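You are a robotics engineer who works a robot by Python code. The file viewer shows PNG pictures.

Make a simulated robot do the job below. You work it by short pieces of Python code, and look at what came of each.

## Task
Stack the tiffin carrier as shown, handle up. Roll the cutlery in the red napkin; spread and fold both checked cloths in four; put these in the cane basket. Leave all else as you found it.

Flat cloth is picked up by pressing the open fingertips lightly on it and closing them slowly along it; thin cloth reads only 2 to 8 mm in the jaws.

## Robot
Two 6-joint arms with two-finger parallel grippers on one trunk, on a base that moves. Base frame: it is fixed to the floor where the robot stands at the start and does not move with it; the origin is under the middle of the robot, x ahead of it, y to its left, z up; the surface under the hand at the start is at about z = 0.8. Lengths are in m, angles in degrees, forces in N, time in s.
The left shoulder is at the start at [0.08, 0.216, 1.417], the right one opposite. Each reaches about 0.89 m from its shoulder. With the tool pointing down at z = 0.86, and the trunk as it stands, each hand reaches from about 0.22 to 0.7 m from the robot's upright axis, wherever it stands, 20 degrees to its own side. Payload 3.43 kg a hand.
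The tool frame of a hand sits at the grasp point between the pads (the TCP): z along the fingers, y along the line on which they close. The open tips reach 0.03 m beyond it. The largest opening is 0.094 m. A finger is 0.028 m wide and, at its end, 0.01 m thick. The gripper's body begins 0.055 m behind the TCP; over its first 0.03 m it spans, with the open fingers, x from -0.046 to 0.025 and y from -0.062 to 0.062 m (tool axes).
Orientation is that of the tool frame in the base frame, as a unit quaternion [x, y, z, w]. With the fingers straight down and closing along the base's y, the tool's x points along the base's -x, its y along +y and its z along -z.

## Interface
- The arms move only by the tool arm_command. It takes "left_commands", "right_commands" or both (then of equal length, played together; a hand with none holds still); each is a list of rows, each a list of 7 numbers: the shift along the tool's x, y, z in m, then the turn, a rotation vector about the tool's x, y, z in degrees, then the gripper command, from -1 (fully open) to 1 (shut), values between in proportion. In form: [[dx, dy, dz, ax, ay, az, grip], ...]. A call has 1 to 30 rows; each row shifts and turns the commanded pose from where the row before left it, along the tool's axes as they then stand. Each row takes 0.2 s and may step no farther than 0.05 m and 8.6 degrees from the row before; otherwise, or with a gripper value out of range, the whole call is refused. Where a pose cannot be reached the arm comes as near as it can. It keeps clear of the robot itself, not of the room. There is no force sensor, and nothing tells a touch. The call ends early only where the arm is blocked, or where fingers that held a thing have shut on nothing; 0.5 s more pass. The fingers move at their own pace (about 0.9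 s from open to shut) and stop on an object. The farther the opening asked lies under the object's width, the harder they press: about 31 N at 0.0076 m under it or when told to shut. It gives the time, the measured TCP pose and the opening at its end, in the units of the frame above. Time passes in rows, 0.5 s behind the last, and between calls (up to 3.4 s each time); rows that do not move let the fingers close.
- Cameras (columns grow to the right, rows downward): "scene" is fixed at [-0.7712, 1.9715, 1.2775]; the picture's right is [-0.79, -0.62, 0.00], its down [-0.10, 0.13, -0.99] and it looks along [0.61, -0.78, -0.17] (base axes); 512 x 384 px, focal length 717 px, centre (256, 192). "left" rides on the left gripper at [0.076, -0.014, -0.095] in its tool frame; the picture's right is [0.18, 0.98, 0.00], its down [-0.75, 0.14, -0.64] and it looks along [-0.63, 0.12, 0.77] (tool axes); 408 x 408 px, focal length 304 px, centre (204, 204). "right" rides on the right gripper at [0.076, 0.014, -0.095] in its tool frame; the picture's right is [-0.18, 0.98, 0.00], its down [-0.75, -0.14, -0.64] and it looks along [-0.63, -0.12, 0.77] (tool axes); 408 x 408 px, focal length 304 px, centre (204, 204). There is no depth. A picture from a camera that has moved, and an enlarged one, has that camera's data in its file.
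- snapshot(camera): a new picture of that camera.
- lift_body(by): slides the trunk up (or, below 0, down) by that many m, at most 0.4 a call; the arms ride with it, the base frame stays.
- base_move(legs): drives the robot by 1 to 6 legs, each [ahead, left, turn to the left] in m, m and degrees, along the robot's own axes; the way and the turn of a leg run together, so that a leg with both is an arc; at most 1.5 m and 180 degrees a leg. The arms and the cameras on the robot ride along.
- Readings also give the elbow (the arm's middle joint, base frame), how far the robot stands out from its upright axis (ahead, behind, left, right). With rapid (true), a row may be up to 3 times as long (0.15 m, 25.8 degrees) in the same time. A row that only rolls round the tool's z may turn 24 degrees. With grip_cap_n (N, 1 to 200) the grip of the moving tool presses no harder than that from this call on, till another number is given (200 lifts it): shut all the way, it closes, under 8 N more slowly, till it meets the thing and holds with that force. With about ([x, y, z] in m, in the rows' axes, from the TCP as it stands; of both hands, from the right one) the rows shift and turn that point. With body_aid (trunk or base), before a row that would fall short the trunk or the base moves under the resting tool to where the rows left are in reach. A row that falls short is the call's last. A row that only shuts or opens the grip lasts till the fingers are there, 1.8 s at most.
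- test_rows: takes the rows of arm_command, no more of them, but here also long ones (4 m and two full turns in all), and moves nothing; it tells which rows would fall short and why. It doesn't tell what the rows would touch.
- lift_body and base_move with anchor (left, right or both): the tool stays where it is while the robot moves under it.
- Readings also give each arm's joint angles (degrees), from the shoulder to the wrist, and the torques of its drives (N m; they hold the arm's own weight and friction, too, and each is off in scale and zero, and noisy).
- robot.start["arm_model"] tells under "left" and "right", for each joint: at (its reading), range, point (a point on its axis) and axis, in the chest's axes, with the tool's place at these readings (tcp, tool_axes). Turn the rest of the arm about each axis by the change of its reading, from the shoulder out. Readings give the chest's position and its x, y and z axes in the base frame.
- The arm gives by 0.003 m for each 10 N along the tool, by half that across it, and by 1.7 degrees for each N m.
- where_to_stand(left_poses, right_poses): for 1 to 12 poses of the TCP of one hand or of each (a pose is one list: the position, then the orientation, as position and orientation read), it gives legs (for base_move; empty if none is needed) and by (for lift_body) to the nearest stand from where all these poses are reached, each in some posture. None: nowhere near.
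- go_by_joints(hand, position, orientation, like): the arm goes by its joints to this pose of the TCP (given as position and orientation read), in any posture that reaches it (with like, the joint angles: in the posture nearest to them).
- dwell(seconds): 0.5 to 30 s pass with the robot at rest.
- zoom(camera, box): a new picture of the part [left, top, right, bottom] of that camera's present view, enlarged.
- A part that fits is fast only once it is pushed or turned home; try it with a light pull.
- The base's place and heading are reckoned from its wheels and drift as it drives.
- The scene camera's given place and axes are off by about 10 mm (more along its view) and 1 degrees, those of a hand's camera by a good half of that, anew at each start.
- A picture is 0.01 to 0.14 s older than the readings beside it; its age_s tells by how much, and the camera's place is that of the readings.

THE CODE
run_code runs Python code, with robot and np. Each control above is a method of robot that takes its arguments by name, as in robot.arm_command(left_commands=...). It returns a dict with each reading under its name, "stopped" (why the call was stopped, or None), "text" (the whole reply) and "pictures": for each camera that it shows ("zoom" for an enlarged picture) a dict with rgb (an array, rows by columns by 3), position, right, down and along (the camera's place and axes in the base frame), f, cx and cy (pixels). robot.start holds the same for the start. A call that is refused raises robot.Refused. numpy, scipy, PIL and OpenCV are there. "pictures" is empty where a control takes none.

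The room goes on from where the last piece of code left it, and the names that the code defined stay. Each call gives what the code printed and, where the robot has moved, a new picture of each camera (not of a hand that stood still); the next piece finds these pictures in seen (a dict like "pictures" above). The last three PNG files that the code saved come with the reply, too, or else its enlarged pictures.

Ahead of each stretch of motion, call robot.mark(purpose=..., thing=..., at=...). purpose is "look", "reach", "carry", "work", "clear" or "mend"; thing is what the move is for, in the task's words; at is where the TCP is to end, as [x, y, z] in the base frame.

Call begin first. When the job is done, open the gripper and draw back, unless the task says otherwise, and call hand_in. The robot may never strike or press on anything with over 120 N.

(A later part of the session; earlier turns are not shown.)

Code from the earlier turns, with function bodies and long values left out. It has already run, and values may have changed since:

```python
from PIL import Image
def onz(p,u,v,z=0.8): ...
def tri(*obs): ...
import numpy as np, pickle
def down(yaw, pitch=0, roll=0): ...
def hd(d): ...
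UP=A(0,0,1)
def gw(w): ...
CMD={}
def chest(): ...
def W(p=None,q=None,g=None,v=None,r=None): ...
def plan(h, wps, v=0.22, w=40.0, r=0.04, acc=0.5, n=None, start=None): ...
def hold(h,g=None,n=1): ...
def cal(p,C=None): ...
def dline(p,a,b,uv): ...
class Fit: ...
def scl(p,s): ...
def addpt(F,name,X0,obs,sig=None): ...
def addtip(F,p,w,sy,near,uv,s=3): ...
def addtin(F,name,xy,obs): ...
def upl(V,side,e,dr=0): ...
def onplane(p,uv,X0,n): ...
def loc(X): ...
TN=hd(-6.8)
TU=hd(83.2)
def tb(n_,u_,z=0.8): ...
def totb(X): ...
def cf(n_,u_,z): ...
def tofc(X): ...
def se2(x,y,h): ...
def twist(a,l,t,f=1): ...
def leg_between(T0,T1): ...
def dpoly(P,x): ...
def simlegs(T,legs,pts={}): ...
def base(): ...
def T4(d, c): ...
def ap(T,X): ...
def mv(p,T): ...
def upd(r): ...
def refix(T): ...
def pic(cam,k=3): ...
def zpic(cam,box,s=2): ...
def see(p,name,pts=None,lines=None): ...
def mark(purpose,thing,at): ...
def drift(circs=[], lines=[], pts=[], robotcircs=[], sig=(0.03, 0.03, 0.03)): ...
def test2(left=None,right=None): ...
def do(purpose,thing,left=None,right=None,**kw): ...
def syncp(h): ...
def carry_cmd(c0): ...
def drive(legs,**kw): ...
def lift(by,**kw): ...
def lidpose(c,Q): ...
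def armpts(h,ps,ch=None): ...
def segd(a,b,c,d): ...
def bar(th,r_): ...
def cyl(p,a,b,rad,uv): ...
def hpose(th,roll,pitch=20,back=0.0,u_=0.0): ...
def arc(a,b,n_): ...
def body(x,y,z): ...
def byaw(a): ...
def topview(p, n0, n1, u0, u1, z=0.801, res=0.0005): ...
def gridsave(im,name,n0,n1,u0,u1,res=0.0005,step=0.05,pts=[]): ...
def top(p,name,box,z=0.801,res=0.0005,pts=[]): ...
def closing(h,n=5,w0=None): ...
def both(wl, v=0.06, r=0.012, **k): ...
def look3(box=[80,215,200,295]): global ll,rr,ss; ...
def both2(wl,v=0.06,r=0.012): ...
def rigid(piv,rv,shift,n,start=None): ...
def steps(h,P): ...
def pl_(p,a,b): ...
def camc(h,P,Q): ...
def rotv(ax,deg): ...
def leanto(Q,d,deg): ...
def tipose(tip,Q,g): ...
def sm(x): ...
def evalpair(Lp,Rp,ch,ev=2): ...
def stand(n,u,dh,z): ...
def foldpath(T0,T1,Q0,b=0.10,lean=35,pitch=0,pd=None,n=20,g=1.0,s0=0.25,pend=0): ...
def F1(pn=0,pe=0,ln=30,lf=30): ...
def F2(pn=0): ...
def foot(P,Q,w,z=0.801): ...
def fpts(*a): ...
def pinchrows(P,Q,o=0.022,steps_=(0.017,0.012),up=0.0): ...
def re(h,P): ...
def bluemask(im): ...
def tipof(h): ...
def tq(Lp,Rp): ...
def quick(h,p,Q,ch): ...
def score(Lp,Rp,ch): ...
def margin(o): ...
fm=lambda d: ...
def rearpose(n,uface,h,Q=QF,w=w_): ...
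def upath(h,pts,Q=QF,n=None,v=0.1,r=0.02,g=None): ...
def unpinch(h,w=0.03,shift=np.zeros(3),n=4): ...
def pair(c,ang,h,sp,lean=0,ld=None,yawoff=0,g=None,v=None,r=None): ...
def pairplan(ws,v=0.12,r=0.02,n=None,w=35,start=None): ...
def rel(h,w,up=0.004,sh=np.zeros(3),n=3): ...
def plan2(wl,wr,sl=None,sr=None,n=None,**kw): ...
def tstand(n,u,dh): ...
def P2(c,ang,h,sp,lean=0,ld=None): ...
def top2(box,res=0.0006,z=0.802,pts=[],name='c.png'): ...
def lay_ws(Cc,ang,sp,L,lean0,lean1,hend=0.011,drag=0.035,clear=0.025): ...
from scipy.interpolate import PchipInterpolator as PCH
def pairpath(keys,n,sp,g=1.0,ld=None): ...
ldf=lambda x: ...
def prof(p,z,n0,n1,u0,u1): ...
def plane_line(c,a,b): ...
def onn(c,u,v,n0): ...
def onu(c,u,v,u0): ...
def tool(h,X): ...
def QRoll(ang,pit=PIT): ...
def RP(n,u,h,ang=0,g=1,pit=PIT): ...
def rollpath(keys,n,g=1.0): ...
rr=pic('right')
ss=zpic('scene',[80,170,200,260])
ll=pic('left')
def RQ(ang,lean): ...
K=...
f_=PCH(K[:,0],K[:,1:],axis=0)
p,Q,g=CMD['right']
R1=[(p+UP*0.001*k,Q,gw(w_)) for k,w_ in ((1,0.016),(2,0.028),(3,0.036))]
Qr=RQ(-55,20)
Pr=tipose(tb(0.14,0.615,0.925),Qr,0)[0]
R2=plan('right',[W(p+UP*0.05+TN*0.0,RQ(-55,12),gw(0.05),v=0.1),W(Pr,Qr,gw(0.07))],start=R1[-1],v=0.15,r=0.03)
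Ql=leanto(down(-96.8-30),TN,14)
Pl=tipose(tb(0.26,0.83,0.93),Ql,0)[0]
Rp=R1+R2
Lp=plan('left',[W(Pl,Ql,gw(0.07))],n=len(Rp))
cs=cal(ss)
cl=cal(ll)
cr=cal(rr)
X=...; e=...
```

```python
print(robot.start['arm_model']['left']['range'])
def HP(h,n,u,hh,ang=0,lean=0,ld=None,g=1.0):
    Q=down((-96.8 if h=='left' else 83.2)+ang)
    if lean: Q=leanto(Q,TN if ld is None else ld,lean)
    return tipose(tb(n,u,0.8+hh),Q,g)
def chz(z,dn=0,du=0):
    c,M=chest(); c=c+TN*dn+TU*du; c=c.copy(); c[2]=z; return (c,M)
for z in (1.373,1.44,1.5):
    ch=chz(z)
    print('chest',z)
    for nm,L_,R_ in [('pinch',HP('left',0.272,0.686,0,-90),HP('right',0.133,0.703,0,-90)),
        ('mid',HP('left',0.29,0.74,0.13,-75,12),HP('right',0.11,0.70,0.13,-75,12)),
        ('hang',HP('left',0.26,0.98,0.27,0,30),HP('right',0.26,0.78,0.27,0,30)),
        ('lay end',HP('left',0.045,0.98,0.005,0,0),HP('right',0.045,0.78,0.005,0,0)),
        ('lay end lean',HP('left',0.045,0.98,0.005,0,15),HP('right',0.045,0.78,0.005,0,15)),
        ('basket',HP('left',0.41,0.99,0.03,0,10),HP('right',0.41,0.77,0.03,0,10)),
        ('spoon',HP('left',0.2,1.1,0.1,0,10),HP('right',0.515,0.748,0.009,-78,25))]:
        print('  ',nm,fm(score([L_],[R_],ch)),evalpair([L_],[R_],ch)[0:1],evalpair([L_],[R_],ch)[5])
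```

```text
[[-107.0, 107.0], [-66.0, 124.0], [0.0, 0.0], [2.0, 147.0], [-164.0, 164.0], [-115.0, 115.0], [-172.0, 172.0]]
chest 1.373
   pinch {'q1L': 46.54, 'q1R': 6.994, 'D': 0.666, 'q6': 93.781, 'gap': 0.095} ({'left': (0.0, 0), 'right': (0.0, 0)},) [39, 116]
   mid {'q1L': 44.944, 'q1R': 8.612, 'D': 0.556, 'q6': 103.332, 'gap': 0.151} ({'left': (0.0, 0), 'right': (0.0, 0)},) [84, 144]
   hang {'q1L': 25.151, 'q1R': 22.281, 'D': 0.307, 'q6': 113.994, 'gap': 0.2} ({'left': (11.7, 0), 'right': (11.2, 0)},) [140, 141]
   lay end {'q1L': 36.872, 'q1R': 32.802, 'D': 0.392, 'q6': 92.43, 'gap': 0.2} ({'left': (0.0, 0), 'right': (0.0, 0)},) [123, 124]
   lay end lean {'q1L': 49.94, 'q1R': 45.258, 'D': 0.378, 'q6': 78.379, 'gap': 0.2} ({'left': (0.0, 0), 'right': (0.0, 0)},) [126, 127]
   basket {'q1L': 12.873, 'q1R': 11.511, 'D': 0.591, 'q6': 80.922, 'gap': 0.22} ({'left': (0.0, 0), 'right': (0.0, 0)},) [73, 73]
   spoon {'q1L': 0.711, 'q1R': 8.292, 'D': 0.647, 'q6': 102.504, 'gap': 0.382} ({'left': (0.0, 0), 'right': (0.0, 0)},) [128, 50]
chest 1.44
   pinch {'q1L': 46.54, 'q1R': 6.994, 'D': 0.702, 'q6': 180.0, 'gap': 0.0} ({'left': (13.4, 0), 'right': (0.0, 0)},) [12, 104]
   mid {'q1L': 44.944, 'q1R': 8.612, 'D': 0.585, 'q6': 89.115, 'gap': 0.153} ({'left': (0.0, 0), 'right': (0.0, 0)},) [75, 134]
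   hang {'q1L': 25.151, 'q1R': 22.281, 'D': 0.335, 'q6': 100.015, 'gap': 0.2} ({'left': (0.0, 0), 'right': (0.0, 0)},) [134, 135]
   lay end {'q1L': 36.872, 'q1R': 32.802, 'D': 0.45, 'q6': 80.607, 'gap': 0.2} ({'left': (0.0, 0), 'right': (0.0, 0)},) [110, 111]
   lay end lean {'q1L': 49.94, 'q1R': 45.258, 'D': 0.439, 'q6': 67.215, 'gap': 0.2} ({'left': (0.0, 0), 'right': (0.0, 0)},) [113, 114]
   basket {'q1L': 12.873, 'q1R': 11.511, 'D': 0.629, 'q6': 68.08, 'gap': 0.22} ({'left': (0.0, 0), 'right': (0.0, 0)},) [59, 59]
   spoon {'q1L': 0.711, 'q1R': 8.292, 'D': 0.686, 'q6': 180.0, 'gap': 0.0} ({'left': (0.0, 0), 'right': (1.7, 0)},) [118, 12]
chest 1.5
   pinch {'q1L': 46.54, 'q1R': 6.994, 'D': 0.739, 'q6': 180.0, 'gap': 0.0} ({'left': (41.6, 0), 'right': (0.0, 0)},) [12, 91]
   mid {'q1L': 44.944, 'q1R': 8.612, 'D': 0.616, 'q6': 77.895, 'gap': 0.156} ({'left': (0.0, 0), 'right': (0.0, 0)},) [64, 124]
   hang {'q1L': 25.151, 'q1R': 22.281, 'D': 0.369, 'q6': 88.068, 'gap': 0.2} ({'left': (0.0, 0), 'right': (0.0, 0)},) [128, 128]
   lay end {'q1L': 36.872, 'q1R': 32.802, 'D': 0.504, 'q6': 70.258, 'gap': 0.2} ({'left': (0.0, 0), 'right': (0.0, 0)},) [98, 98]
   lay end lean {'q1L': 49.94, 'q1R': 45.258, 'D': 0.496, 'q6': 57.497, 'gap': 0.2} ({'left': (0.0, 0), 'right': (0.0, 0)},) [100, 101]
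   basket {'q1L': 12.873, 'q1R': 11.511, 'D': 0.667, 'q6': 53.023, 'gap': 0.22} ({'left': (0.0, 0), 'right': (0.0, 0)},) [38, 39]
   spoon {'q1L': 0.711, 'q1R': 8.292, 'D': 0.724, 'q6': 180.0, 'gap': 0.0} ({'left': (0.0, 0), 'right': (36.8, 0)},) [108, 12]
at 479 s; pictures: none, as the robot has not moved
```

```python
ch=chest()
for aR,lR in ((-75,20),(-65,22),(-75,28)):
    L_=HP('left',0.273,0.687,0,-85); R_=HP('right',0.134,0.703,0,aR,lR,hd(83.2+aR))
    print(aR,lR,fm(score([L_],[R_],ch)),evalpair([L_],[R_],ch))
for n_,h_,le in ((0.27,0.245,34),(0.27,0.245,40),(0.30,0.245,34),(0.30,0.245,40),(0.2,0.17,28),(0.12,0.09,20)):
    L_,R_=HP('left',n_,0.98,h_,0,le),HP('right',n_,0.78,h_,0,le)
    print(n_,h_,le,fm(score([L_],[R_],ch)),evalpair([L_],[R_],ch))
```

```text
-75 20 {'q1L': 46.399, 'q1R': 3.197, 'D': 0.666, 'q6': 73.571, 'gap': 0.17} ({'left': (0.0, 0), 'right': (0.0, 0)}, 'arm gap 0.170 hand gap 0.167', 'q6min', [-80, -74], 'q4max', [39, 122], 'q4min', [39, 122])
-65 22 {'q1L': 46.399, 'q1R': -2.071, 'D': 0.666, 'q6': 73.571, 'gap': 0.182} ({'left': (0.0, 0), 'right': (0.0, 0)}, 'arm gap 0.181 hand gap 0.168', 'q6min', [-80, -74], 'q4max', [39, 122], 'q4min', [39, 122])
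-75 28 {'q1L': 46.399, 'q1R': 0.781, 'D': 0.666, 'q6': 73.571, 'gap': 0.199} ({'left': (0.0, 0), 'right': (0.0, 0)}, 'arm gap 0.199 hand gap 0.178', 'q6min', [-80, -62], 'q4max', [39, 122], 'q4min', [39, 122])
0.27 0.245 34 {'q1L': 25.488, 'q1R': 22.576, 'D': 0.317, 'q6': 103.324, 'gap': 0.2} ({'left': (0.0, 0), 'right': (0.0, 0)}, 'arm gap 0.200 hand gap 0.200', 'q6min', [-110, -109], 'q4max', [138, 139], 'q4min', [138, 139])
0.27 0.245 40 {'q1L': 27.311, 'q1R': 24.183, 'D': 0.308, 'q6': 95.378, 'gap': 0.2} ({'left': (0.0, 0), 'right': (0.0, 0)}, 'arm gap 0.200 hand gap 0.200', 'q6min', [-102, -101], 'q4max', [140, 140], 'q4min', [140, 140])
0.3 0.245 34 {'q1L': 23.1, 'q1R': 20.487, 'D': 0.342, 'q6': 101.79, 'gap': 0.2} ({'left': (0.0, 0), 'right': (0.0, 0)}, 'arm gap 0.200 hand gap 0.200', 'q6min', [-108, -108], 'q4max', [133, 134], 'q4min', [133, 134])
0.3 0.245 40 {'q1L': 24.614, 'q1R': 21.81, 'D': 0.331, 'q6': 94.106, 'gap': 0.2} ({'left': (0.0, 0), 'right': (0.0, 0)}, 'arm gap 0.200 hand gap 0.200', 'q6min', [-100, -100], 'q4max', [135, 136], 'q4min', [135, 136])
0.2 0.17 28 {'q1L': 30.509, 'q1R': 27.027, 'D': 0.313, 'q6': 96.931, 'gap': 0.2} ({'left': (0.0, 0), 'right': (0.0, 0)}, 'arm gap 0.200 hand gap 0.200', 'q6min', [-103, -102], 'q4max', [139, 139], 'q4min', [139, 139])
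0.12 0.09 20 {'q1L': 37.792, 'q1R': 33.651, 'D': 0.331, 'q6': 89.801, 'gap': 0.2} ({'left': (0.0, 0), 'right': (0.0, 0)}, 'arm gap 0.200 hand gap 0.200', 'q6min', [-96, -95], 'q4max', [135, 136], 'q4min', [135, 136])
at 479 s; pictures: none, as the robot has not moved
```

```python
syncp('left');syncp('right')
g0=gw(0.044)
Lh=HP('left',0.273,0.687,0.04,-85,g=g0); Rh=HP('right',0.138,0.703,0.055,-75,20,hd(8.2),g=g0)
Lp,Rp=plan2([W(Lh[0]+UP*0.045,Lh[1],g0),W(*Lh)],[W(Rh[0]+UP*0.05-TU*0.01,Rh[1],g0),W(*Rh)],v=0.16,r=0.04)
print(len(Lp),steps('left',Lp),steps('right',Rp),fm(score(Lp,Rp,chest())),tq(Lp,Rp))
do('mend','red napkin corners',left=Lp,right=Rp)
look3([150,190,270,280])
top2((0.05,0.35,0.58,0.80),res=0.0004,z=0.806,pts=fpts(*HP('left',0.273,0.687,0.0,-85)[:2],0.044)+fpts(*HP('right',0.138,0.703,0.004,-75,20,hd(8.2))[:2],0.044),name='d.png')
see(rr,'a.png');see(ll,'b.png');Image.open('d.png').save('d.png')
```

```text
13 (np.float64(0.025271278083975997), np.float64(5.572836340684361)) (np.float64(0.014336693114220608), np.float64(2.955568144814423)) {'q1L': 46.399, 'q1R': 3.136, 'D': 0.647, 'q6': 102.119, 'gap': 0.156} (True, '')
t=481.8 stopped=None base=[0.232, 0.6929, -7.08] chest z=1.373
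 left p=[0.6793 0.4363 0.87  ] w=0.0428 off(mm)=[ 0.4 -0.4 -0. ] rot 0.2 q=[-46.4, 39.0, 0.0, 50.5, -0.1, -89.5, -128.3] tq=[0.2, 18.09, -0.2, 7.57, 0.12, 0.09, 0.11]
 right p=[0.5365 0.467  0.8828] w=0.0428 off(mm)=[-0.1 -0.1 -0.4] rot 0.5 q=[-3.5, -27.3, 0.0, 131.5, 3.6, -84.6, -11.4] tq=[-0.22, 0.93, -1.15, 7.98, 0.08, 0.45, -0.06]
at 482 s; pictures: scene, right, left, a.png, b.png, d.png
```

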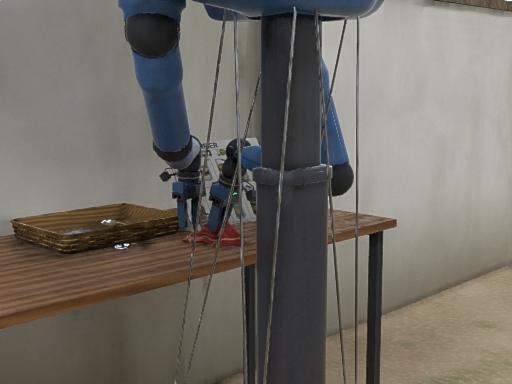

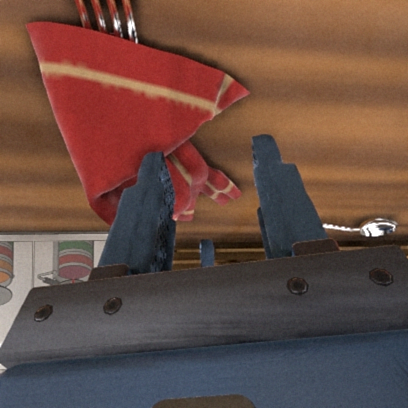

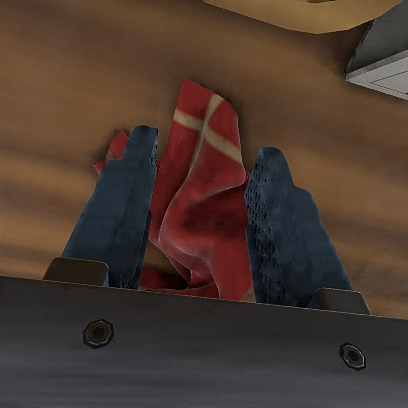

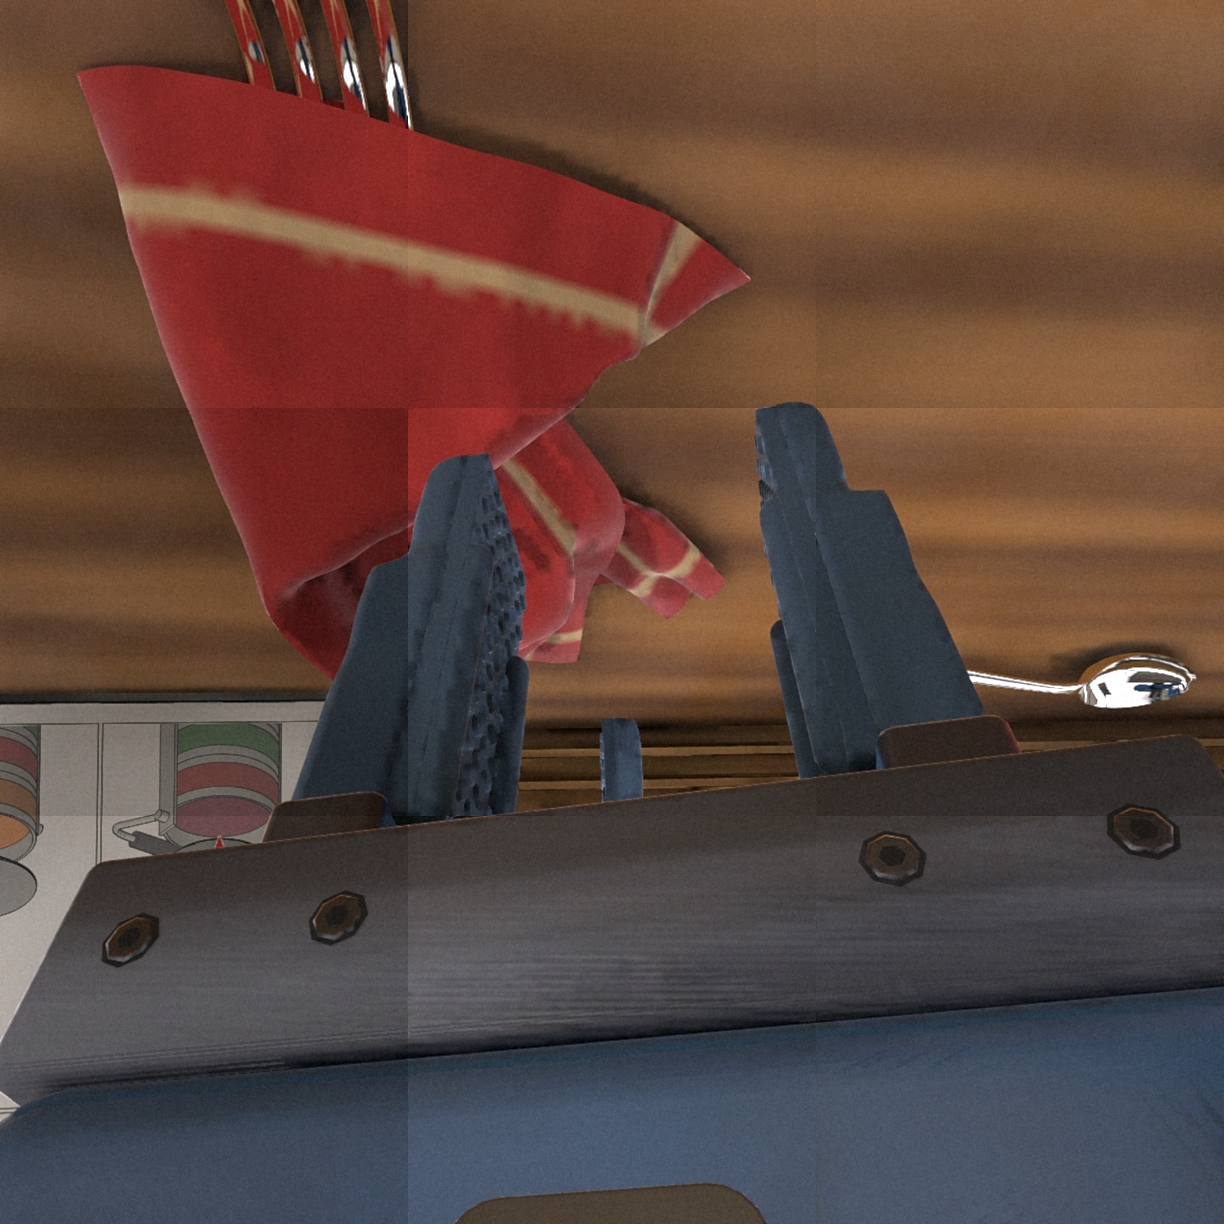

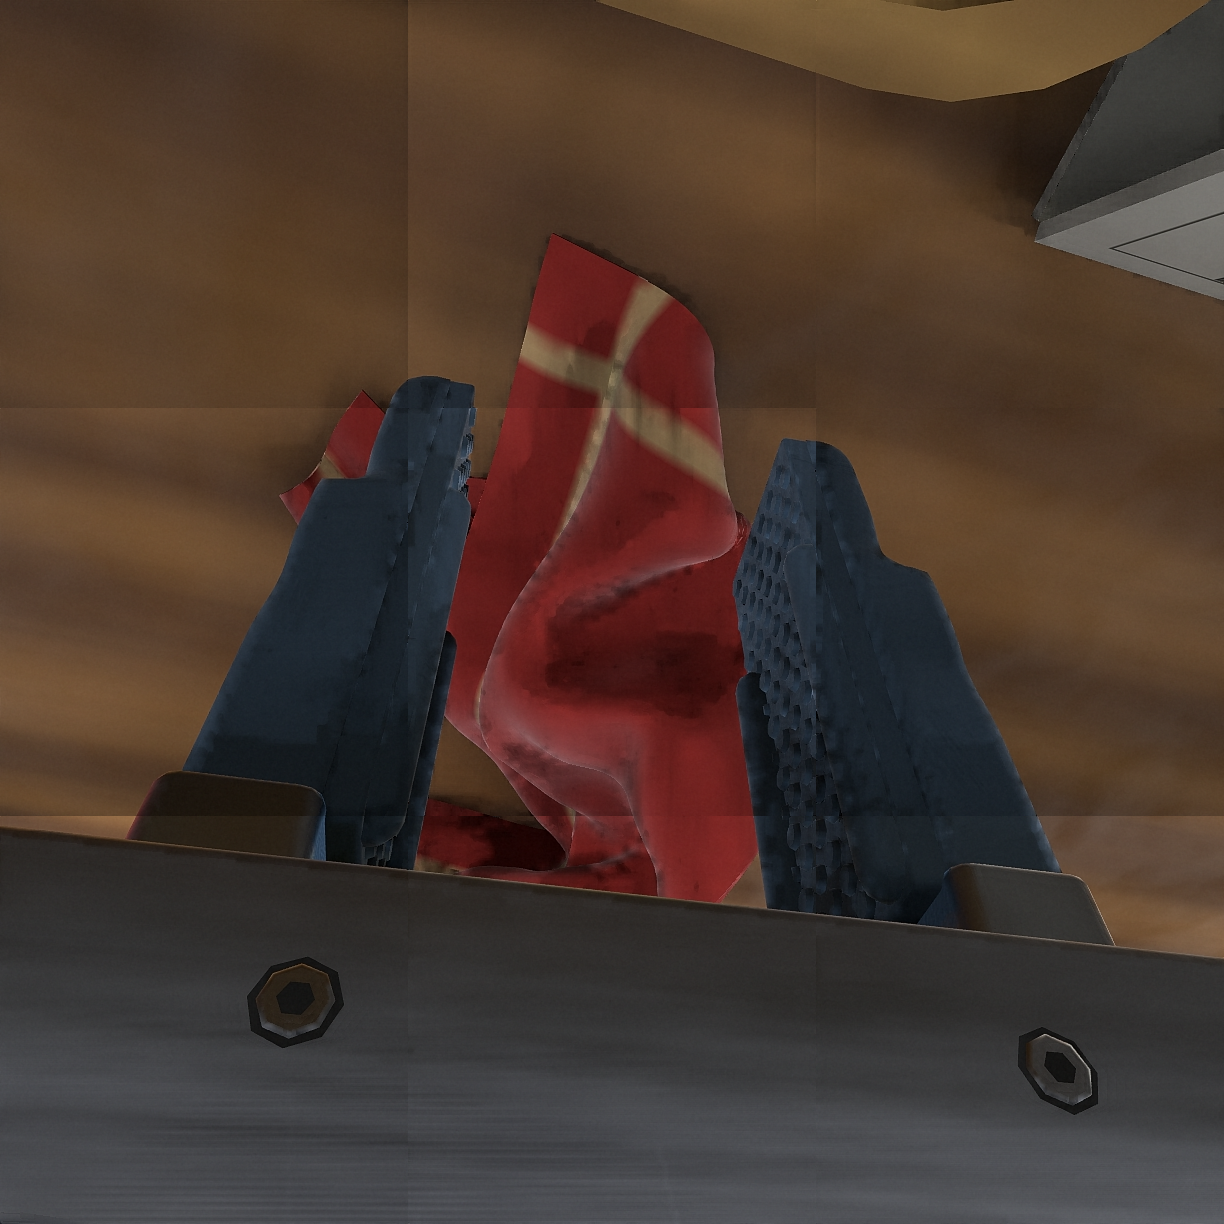

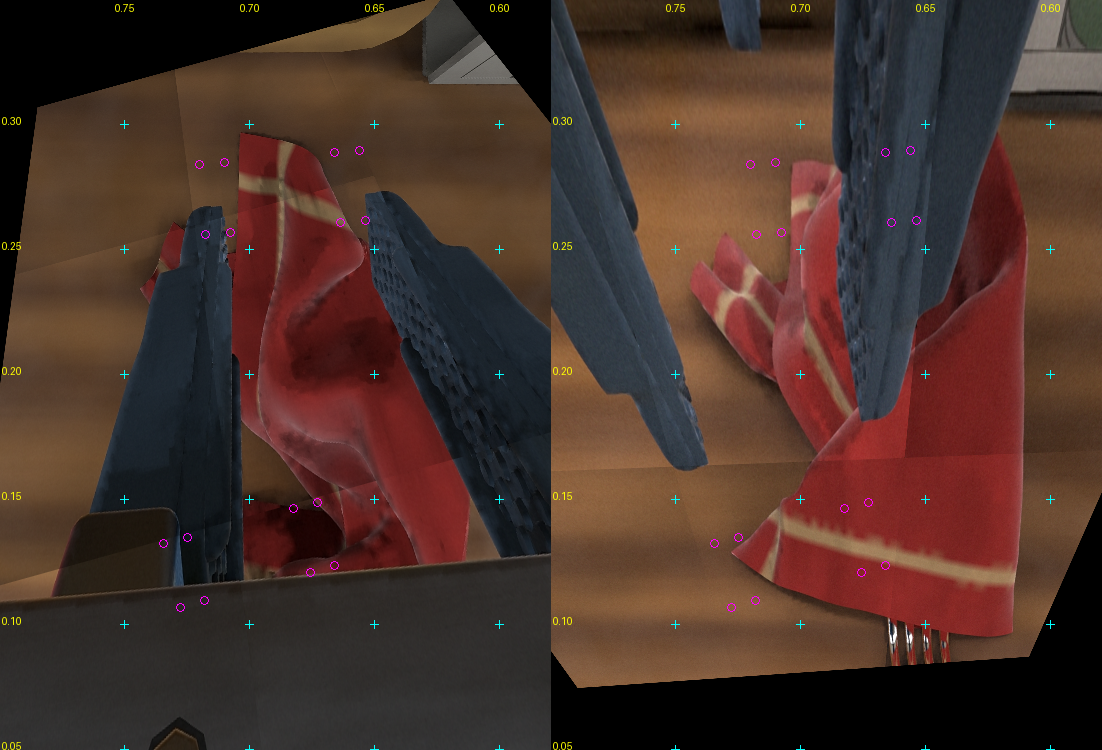

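```python
Ld=HP('left',0.274,0.686,0.0008,-85,g=g0); Rd=HP('right',0.142,0.707,0.0045,-75,20,hd(8.2),g=g0)
Lp,Rp=plan2([W(Ld[0]+UP*0.012,Ld[1],g0),W(*Ld,v=0.04)],[W(Rd[0]+UP*0.012,Rd[1],g0),W(*Rd,v=0.04)],v=0.1,r=0.005)
do('mend','red napkin corners',left=Lp,right=Rp)
do('mend','red napkin corners',left=hold('left',1.0,2),right=hold('right',1.0,2),grip_cap_n=7)
look3([150,190,270,280])
```

```text
t=483.2 stopped=None base=[0.232, 0.6929, -7.08] chest z=1.373
 left p=[0.6804 0.4352 0.8316] w=0.0428 off(mm)=[ 0.6 -0.4  0.8] rot 0.1 q=[-46.4, 42.0, 0.0, 37.9, -0.1, -79.9, -128.3] tq=[-0.07, 18.15, -0.26, 6.97, 0.14, 0.06, 0.04]
 right p=[0.5408 0.4704 0.8341] w=0.0428 off(mm)=[-0.2 -0.2  1.4] rot 0.7 q=[-4.7, -27.1, 0.0, 122.5, 3.1, -75.7, -10.8] tq=[-0.6, -0.29, -0.59, 6.31, -0.15, 0.18, 0.04]
t=487.0 stopped=None base=[0.232, 0.6929, -7.08] chest z=1.373
 left p=[0.68   0.4354 0.8318] w=0.0078 off(mm)=[ 0.2 -0.2  1. ] rot 0.5 q=[-46.3, 41.4, 0.0, 39.1, 0.1, -80.1, -128.3] tq=[0.07, 18.5, -0.24, 6.81, 0.1, 0.14, 0.05]
 right p=[0.5409 0.4702 0.8343] w=0.0027 off(mm)=[-0.1 -0.4  1.6] rot 0.4 q=[-4.2, -27.2, 0.0, 122.6, 3.7, -75.5, -11.7] tq=[-0.6, 0.08, -1.13, 5.23, 0.0, 0.27, -0.02]
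at 487 s; pictures: scene, right, left, a.png, b.png, c.png
```

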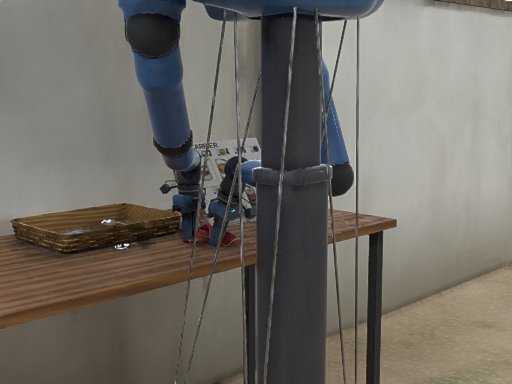

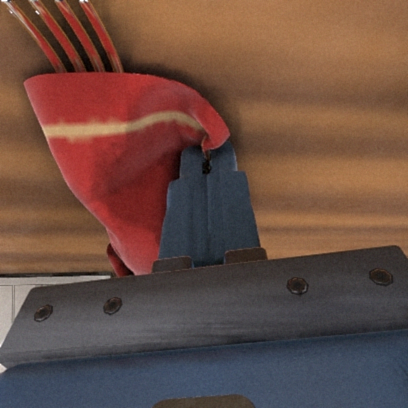

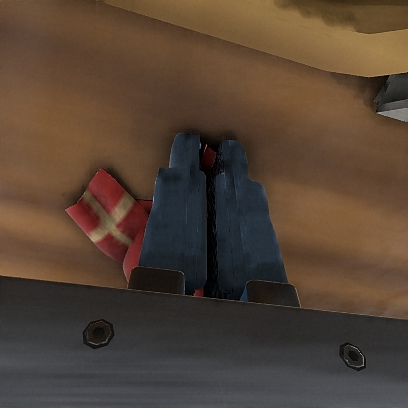

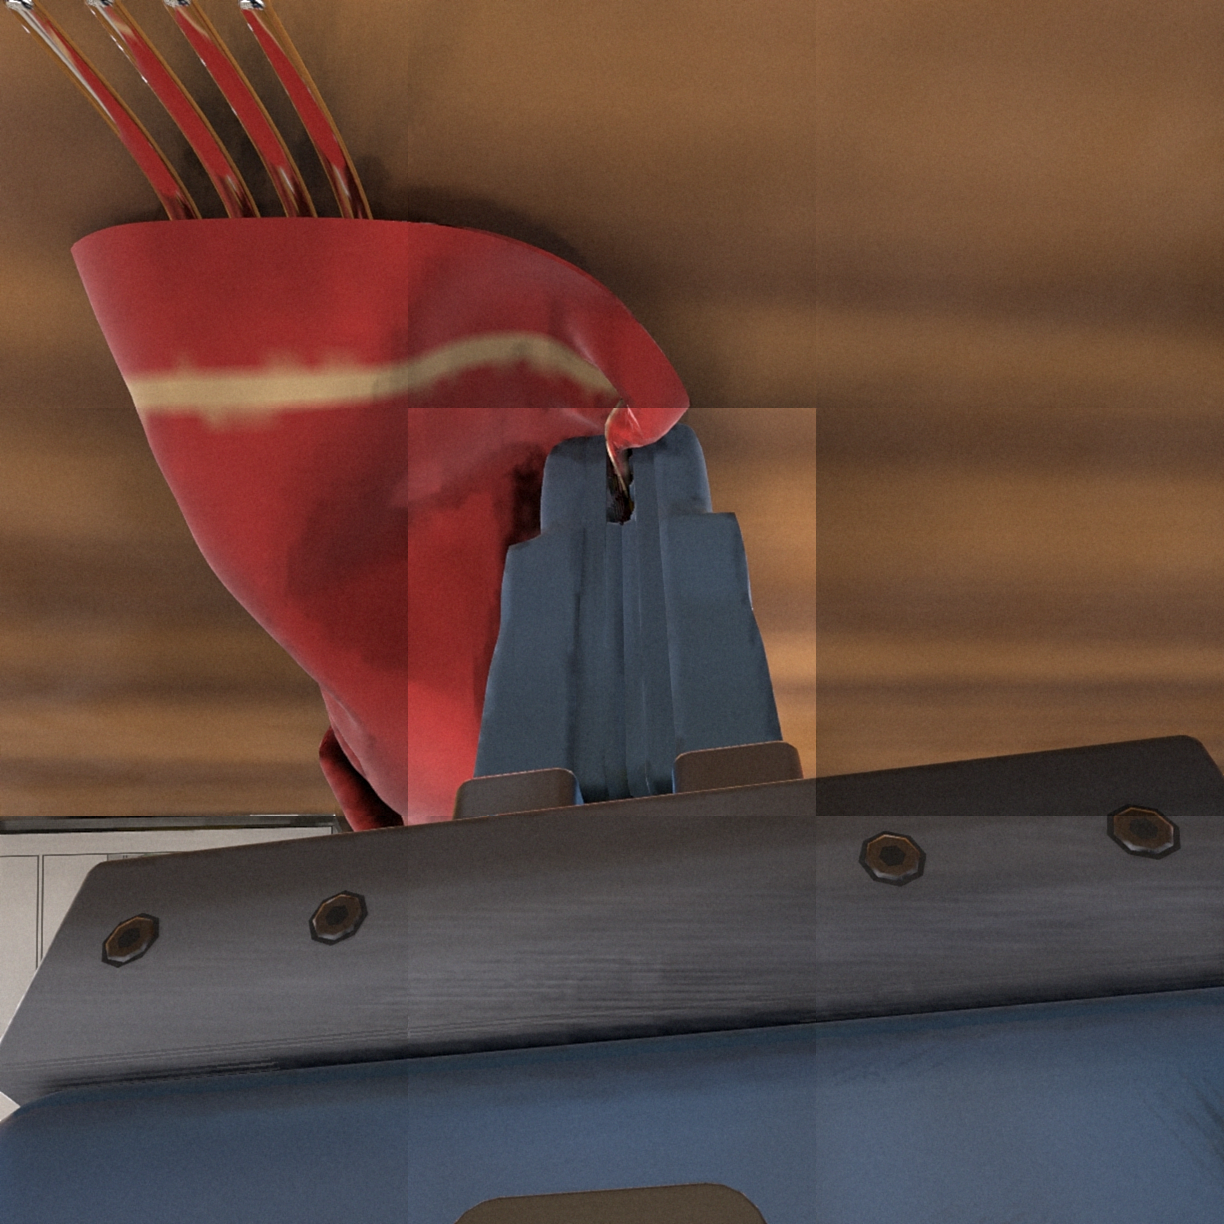

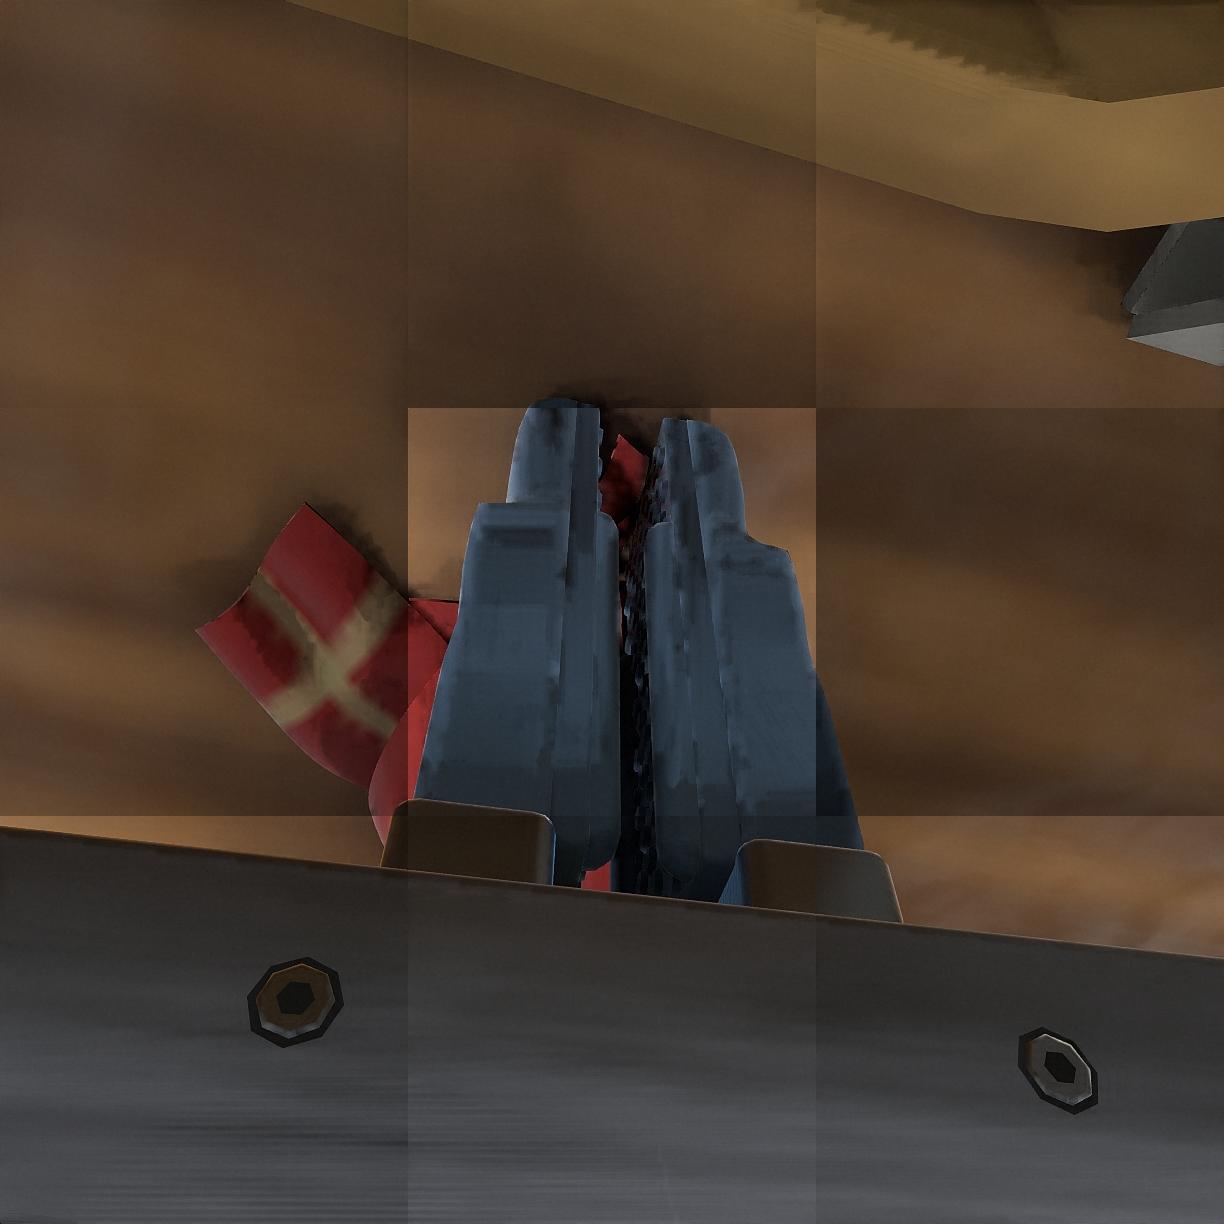

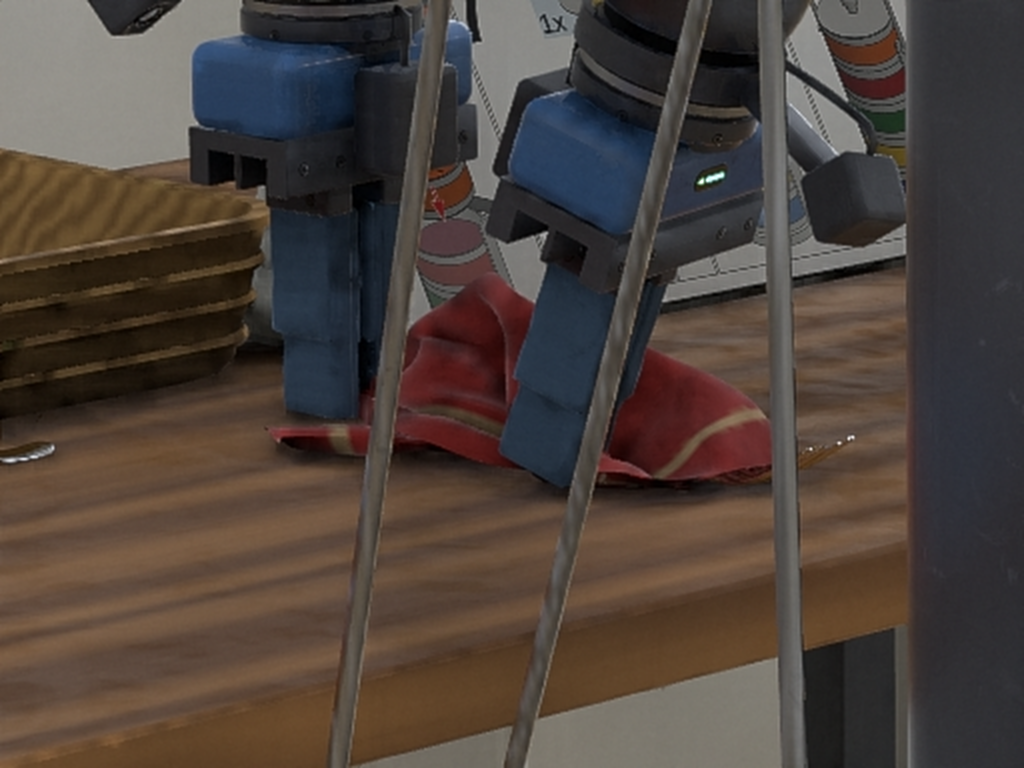

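```python
L1=HP('left',0.280,0.700,0.06,-85,3); R1=HP('right',0.125,0.715,0.06,-75,20,hd(8.2))
Lp,Rp=plan2([W(CMD['left'][0]+UP*0.015),W(*L1)],[W(CMD['right'][0]+UP*0.015),W(*R1)],v=0.06,r=0.01)
do('mend','red napkin',left=Lp,right=Rp,grip_cap_n=20)
look3([150,190,270,280])
```

```text
t=488.7 stopped=None base=[0.232, 0.6929, -7.08] chest z=1.373
 left p=[0.6858 0.4494 0.8898] w=0.0058 off(mm)=[-0.   0.4 -0.2] rot 0.4 q=[-45.7, 35.5, 0.0, 60.2, -1.9, -93.7, -129.1] tq=[0.41, 18.34, -0.27, 7.28, 0.03, 0.26, 0.04]
 right p=[0.5243 0.4798 0.8874] w=0.0024 off(mm)=[-0.8 -0.8 -0.8] rot 0.3 q=[-6.8, -29.5, 0.0, 133.5, 3.1, -84.3, -8.5] tq=[0.27, 1.34, -1.18, 7.89, -0.04, 0.51, -0.07]
at 489 s; pictures: scene, right, left, a.png, b.png, c.png
```

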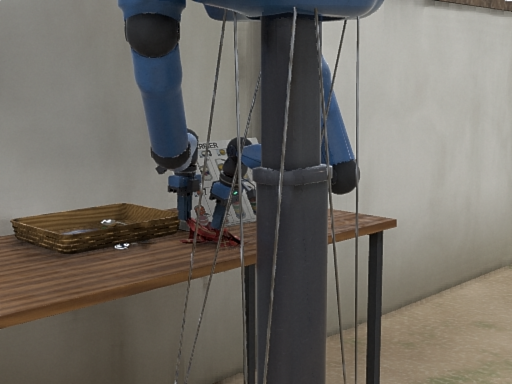

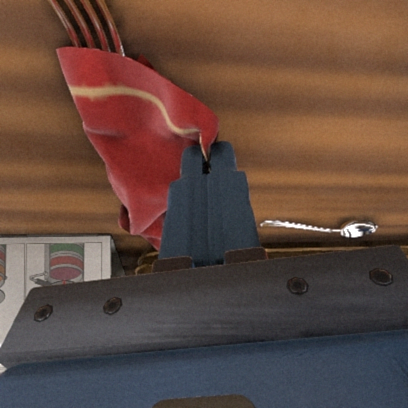

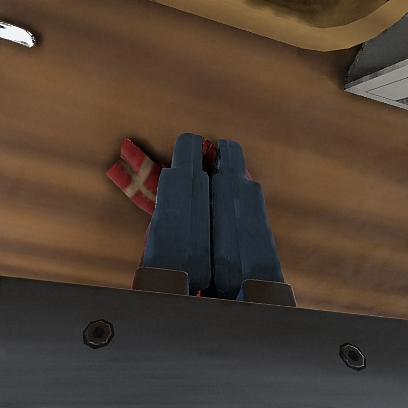

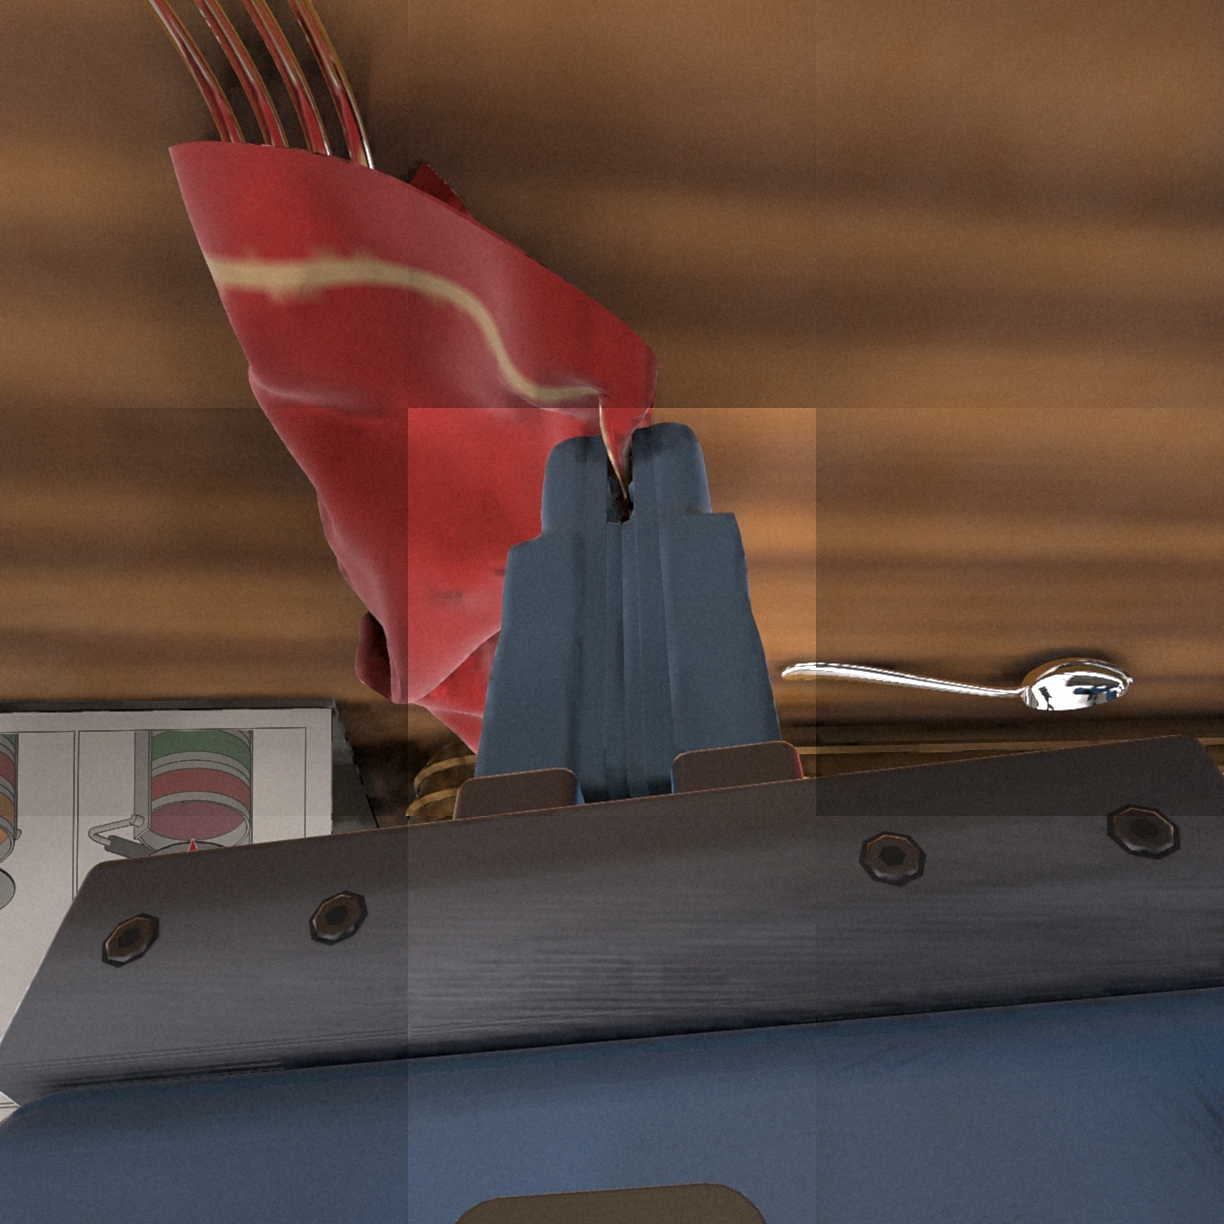

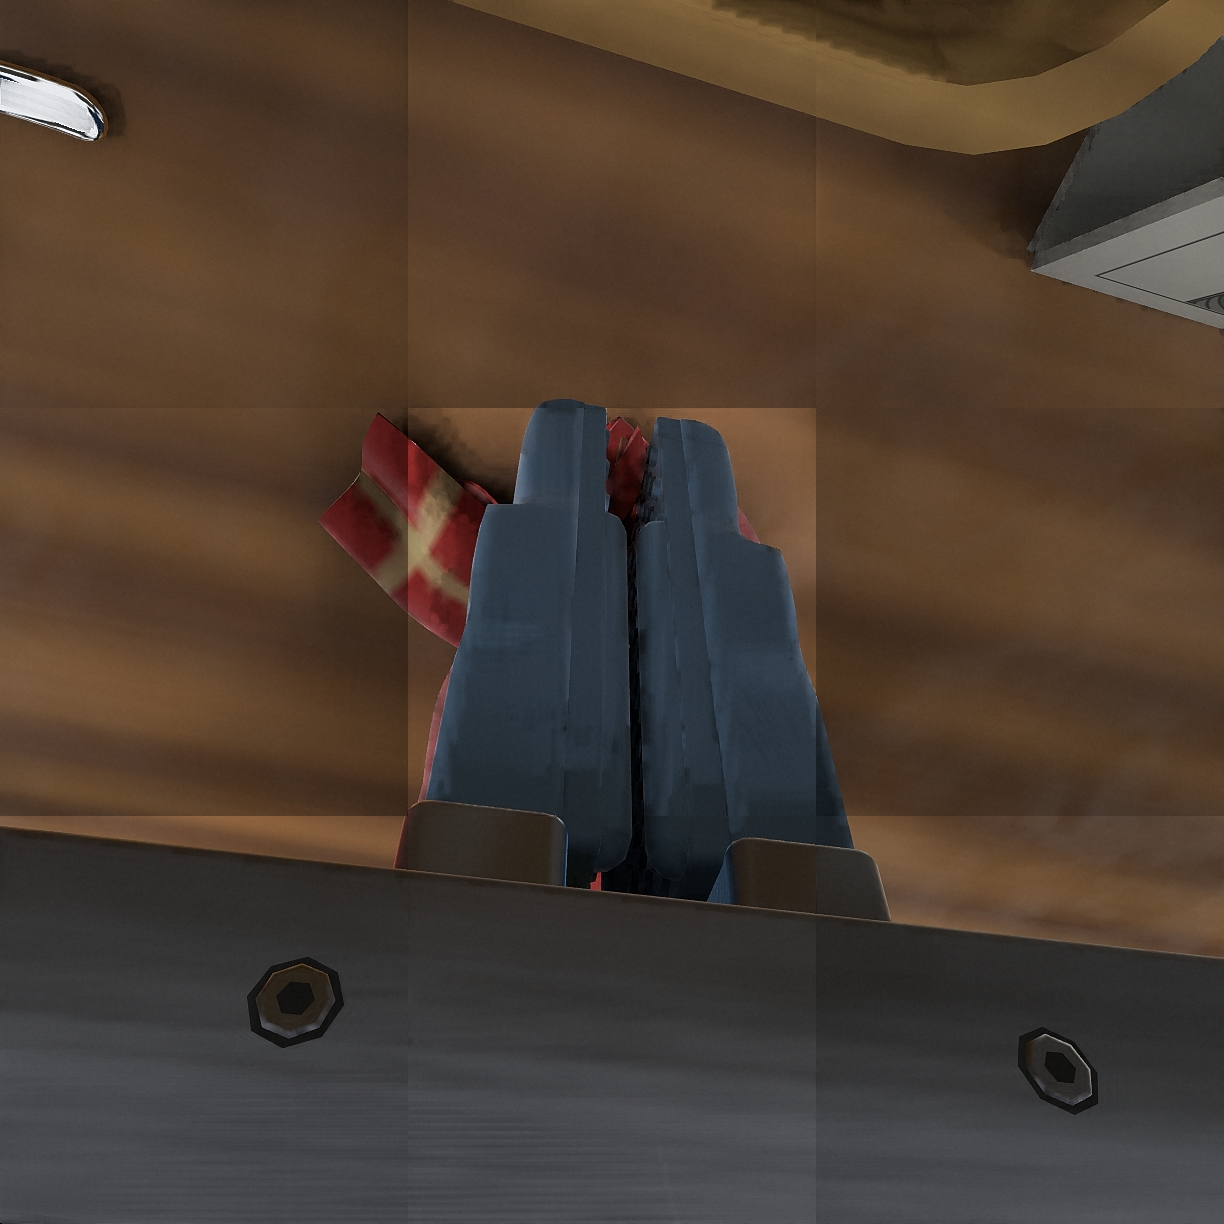

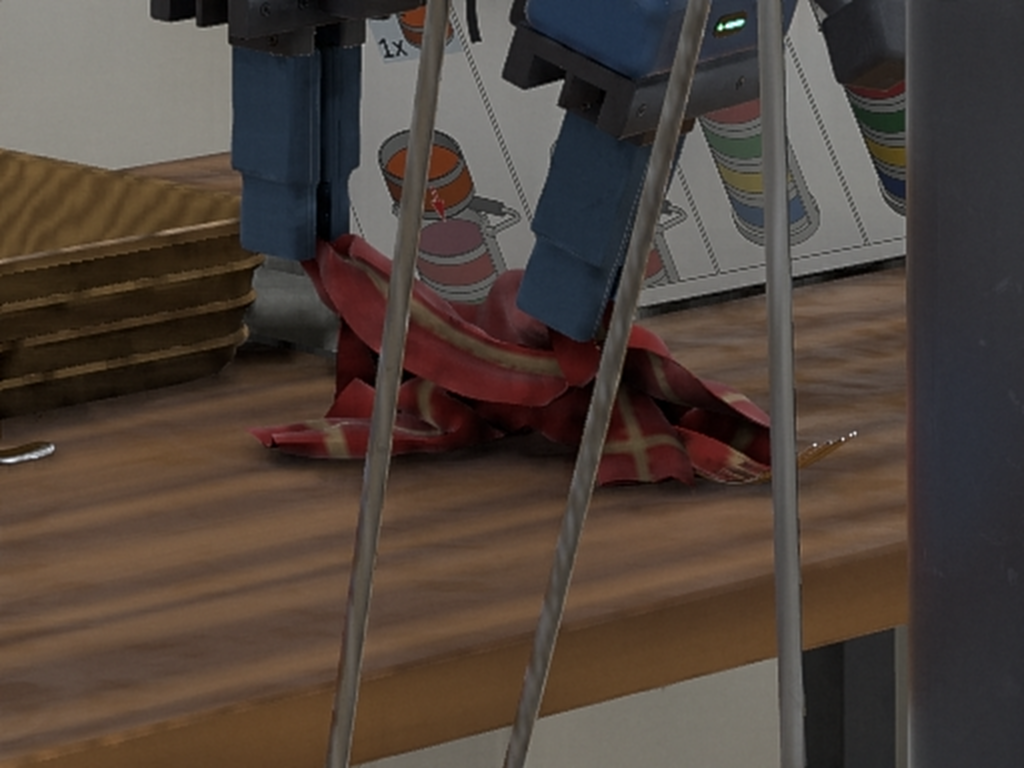

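```python
def twopath(KL,KR,nrows,g=1.0):
    "keys per hand: (t,n,u,h,ang,lean,leanheading)"
    out=[]
    for h,K in (('left',KL),('right',KR)):
        K=np.array(K,float); f=PCH(K[:,0],K[:,1:],axis=0); P=[]
        for t in np.linspace(K[0,0],K[-1,0],nrows+1)[1:]:
            x=f(t); P.append(HP(h,x[0],x[1],x[2],x[3],x[4],hd(x[5]),g=g))
        out.append(P)
    return out
KL=[(0,0.280,0.700,0.06,-85,3,-6.8),(1.2,0.300,0.740,0.13,-75,14,-10),(2.4,0.305,0.795,0.20,-52,26,-15),(3.2,0.300,0.83,0.235,-40,32,-15)]
KR=[(0,0.125,0.715,0.06,-75,20,8.2),(1.2,0.135,0.690,0.13,-62,27,5),(2.4,0.175,0.665,0.20,-45,34,0),(3.2,0.21,0.665,0.235,-32,37,-3)]
Lp,Rp=twopath(KL,KR,18)
print(steps('left',Lp),steps('right',Rp),fm(score(Lp,Rp,chest())),evalpair(Lp,Rp,chest()),tq(Lp,Rp))
print([round(np.linalg.norm((a[0]+a[1].apply([0,0,.03]))-(b[0]+b[1].apply([0,0,.03]))),3) for a,b in zip(Lp,Rp)])
```

```text
(np.float64(0.013622490587963002), np.float64(4.361499048795067)) (np.float64(0.012854826319763868), np.float64(3.209823626083661)) {'q1L': 45.706, 'q1R': 6.067, 'D': 0.617, 'q6': 99.937, 'gap': 0.165} ({'left': (0.0, 10), 'right': (23.2, 14)}, 'arm gap 0.165 hand gap 0.181', 'q6min', [-106, -103], 'q4max', [118, 147], 'q4min', [64, 135]) (False, 'right hand would fall short: row 9, 10, 11, 12, 13, 15 (row 9: joint 3 at its end (1 is at the shoulder); short by 0.008 m and 2.0 degrees; the last pose is in reach with')
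[np.float64(0.159), np.float64(0.162), np.float64(0.164), np.float64(0.167), np.float64(0.169), np.float64(0.171), np.float64(0.173), np.float64(0.174), np.float64(0.176), np.float64(0.178), np.float64(0.18), np.float64(0.182), np.float64(0.183), np.float64(0.184), np.float64(0.185), np.float64(0.186), np.float64(0.187), np.float64(0.188)]
at 489 s; pictures: scene
```

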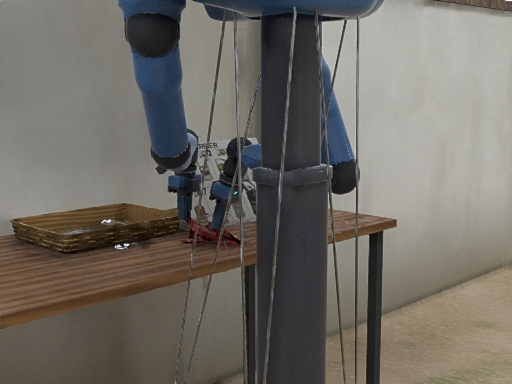

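```python
dz=0.05
KL=[(0,0.280,0.700,0.06+dz,-85,3,-6.8),(1.2,0.300,0.750,0.17,-70,15,-10),(2.2,0.305,0.80,0.22,-50,26,-15),(3.0,0.300,0.835,0.24,-38,30,-15)]
KR=[(0,0.125,0.715,0.06+dz,-75,20,8.2),(1.2,0.150,0.680,0.17,-60,25,5),(2.2,0.19,0.665,0.22,-43,31,0),(3.0,0.215,0.668,0.24,-30,33,-3)]
Lp,Rp=twopath(KL,KR,16)
ch=chz(1.373+dz); print(evalpair(Lp,Rp,ch))
r_=evalpair(Lp,Rp,ch)[0]
if r_['left'][0]<0.5 and r_['right'][0]<0.5:
    mark('mend','red napkin',CMD['right'][0]+UP*dz); lift(dz); syncp('left');syncp('right')
    print(steps('left',Lp),steps('right',Rp))
    do('mend','red napkin',left=Lp,right=Rp)
    look3([130,130,280,280])
```

```text
({'left': (0.0, 15), 'right': (0.0, 4)}, 'arm gap 0.165 hand gap 0.177', 'q6min', [-101, -97], 'q4max', [114, 145], 'q4min', [64, 135])
t=489.9 stopped=None base=[0.232, 0.6929, -7.08] chest z=1.423
 left p=[0.6861 0.4494 0.9394] w=0.0058 off(mm)=[ 0.3  0.4 -0.7] rot 0.4 q=[-45.7, 35.5, 0.0, 60.2, -1.9, -93.7, -129.1] tq=[-0.01, 18.11, -0.28, 7.58, 0.03, 0.14, 0.05]
 right p=[0.525  0.4804 0.9367] w=0.0024 off(mm)=[-0.1 -0.2 -1.6] rot 0.2 q=[-7.1, -29.4, 0.0, 133.3, 3.0, -84.2, -8.3] tq=[-0.13, 0.37, -0.86, 7.86, 0.02, 0.51, -0.16]
(np.float64(0.014114599912910255), np.float64(4.731904508650678)) (np.float64(0.012966026435949544), np.float64(3.7218098508678197))
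t=493.5 stopped=None base=[0.232, 0.6929, -7.08] chest z=1.423
 left p=[0.7078 0.5837 1.0667] w=0.0024 off(mm)=[-0.9 -0.6  0.7] rot 0.6 q=[-39.4, 13.5, 0.0, 114.3, -15.0, -101.0, -94.5] tq=[3.49, 11.34, -0.22, 6.9, -1.49, 0.38, 0.09]
 right p=[0.6033 0.4274 1.0667] w=0.0024 off(mm)=[0.6 1.9 1.5] rot 0.4 q=[3.4, -14.7, 0.0, 144.7, 4.6, -97.3, -62.2] tq=[1.53, 3.59, -1.06, 6.8, -1.14, 0.46, -0.02]
at 494 s; pictures: scene, right, left, a.png, b.png, c.png
```

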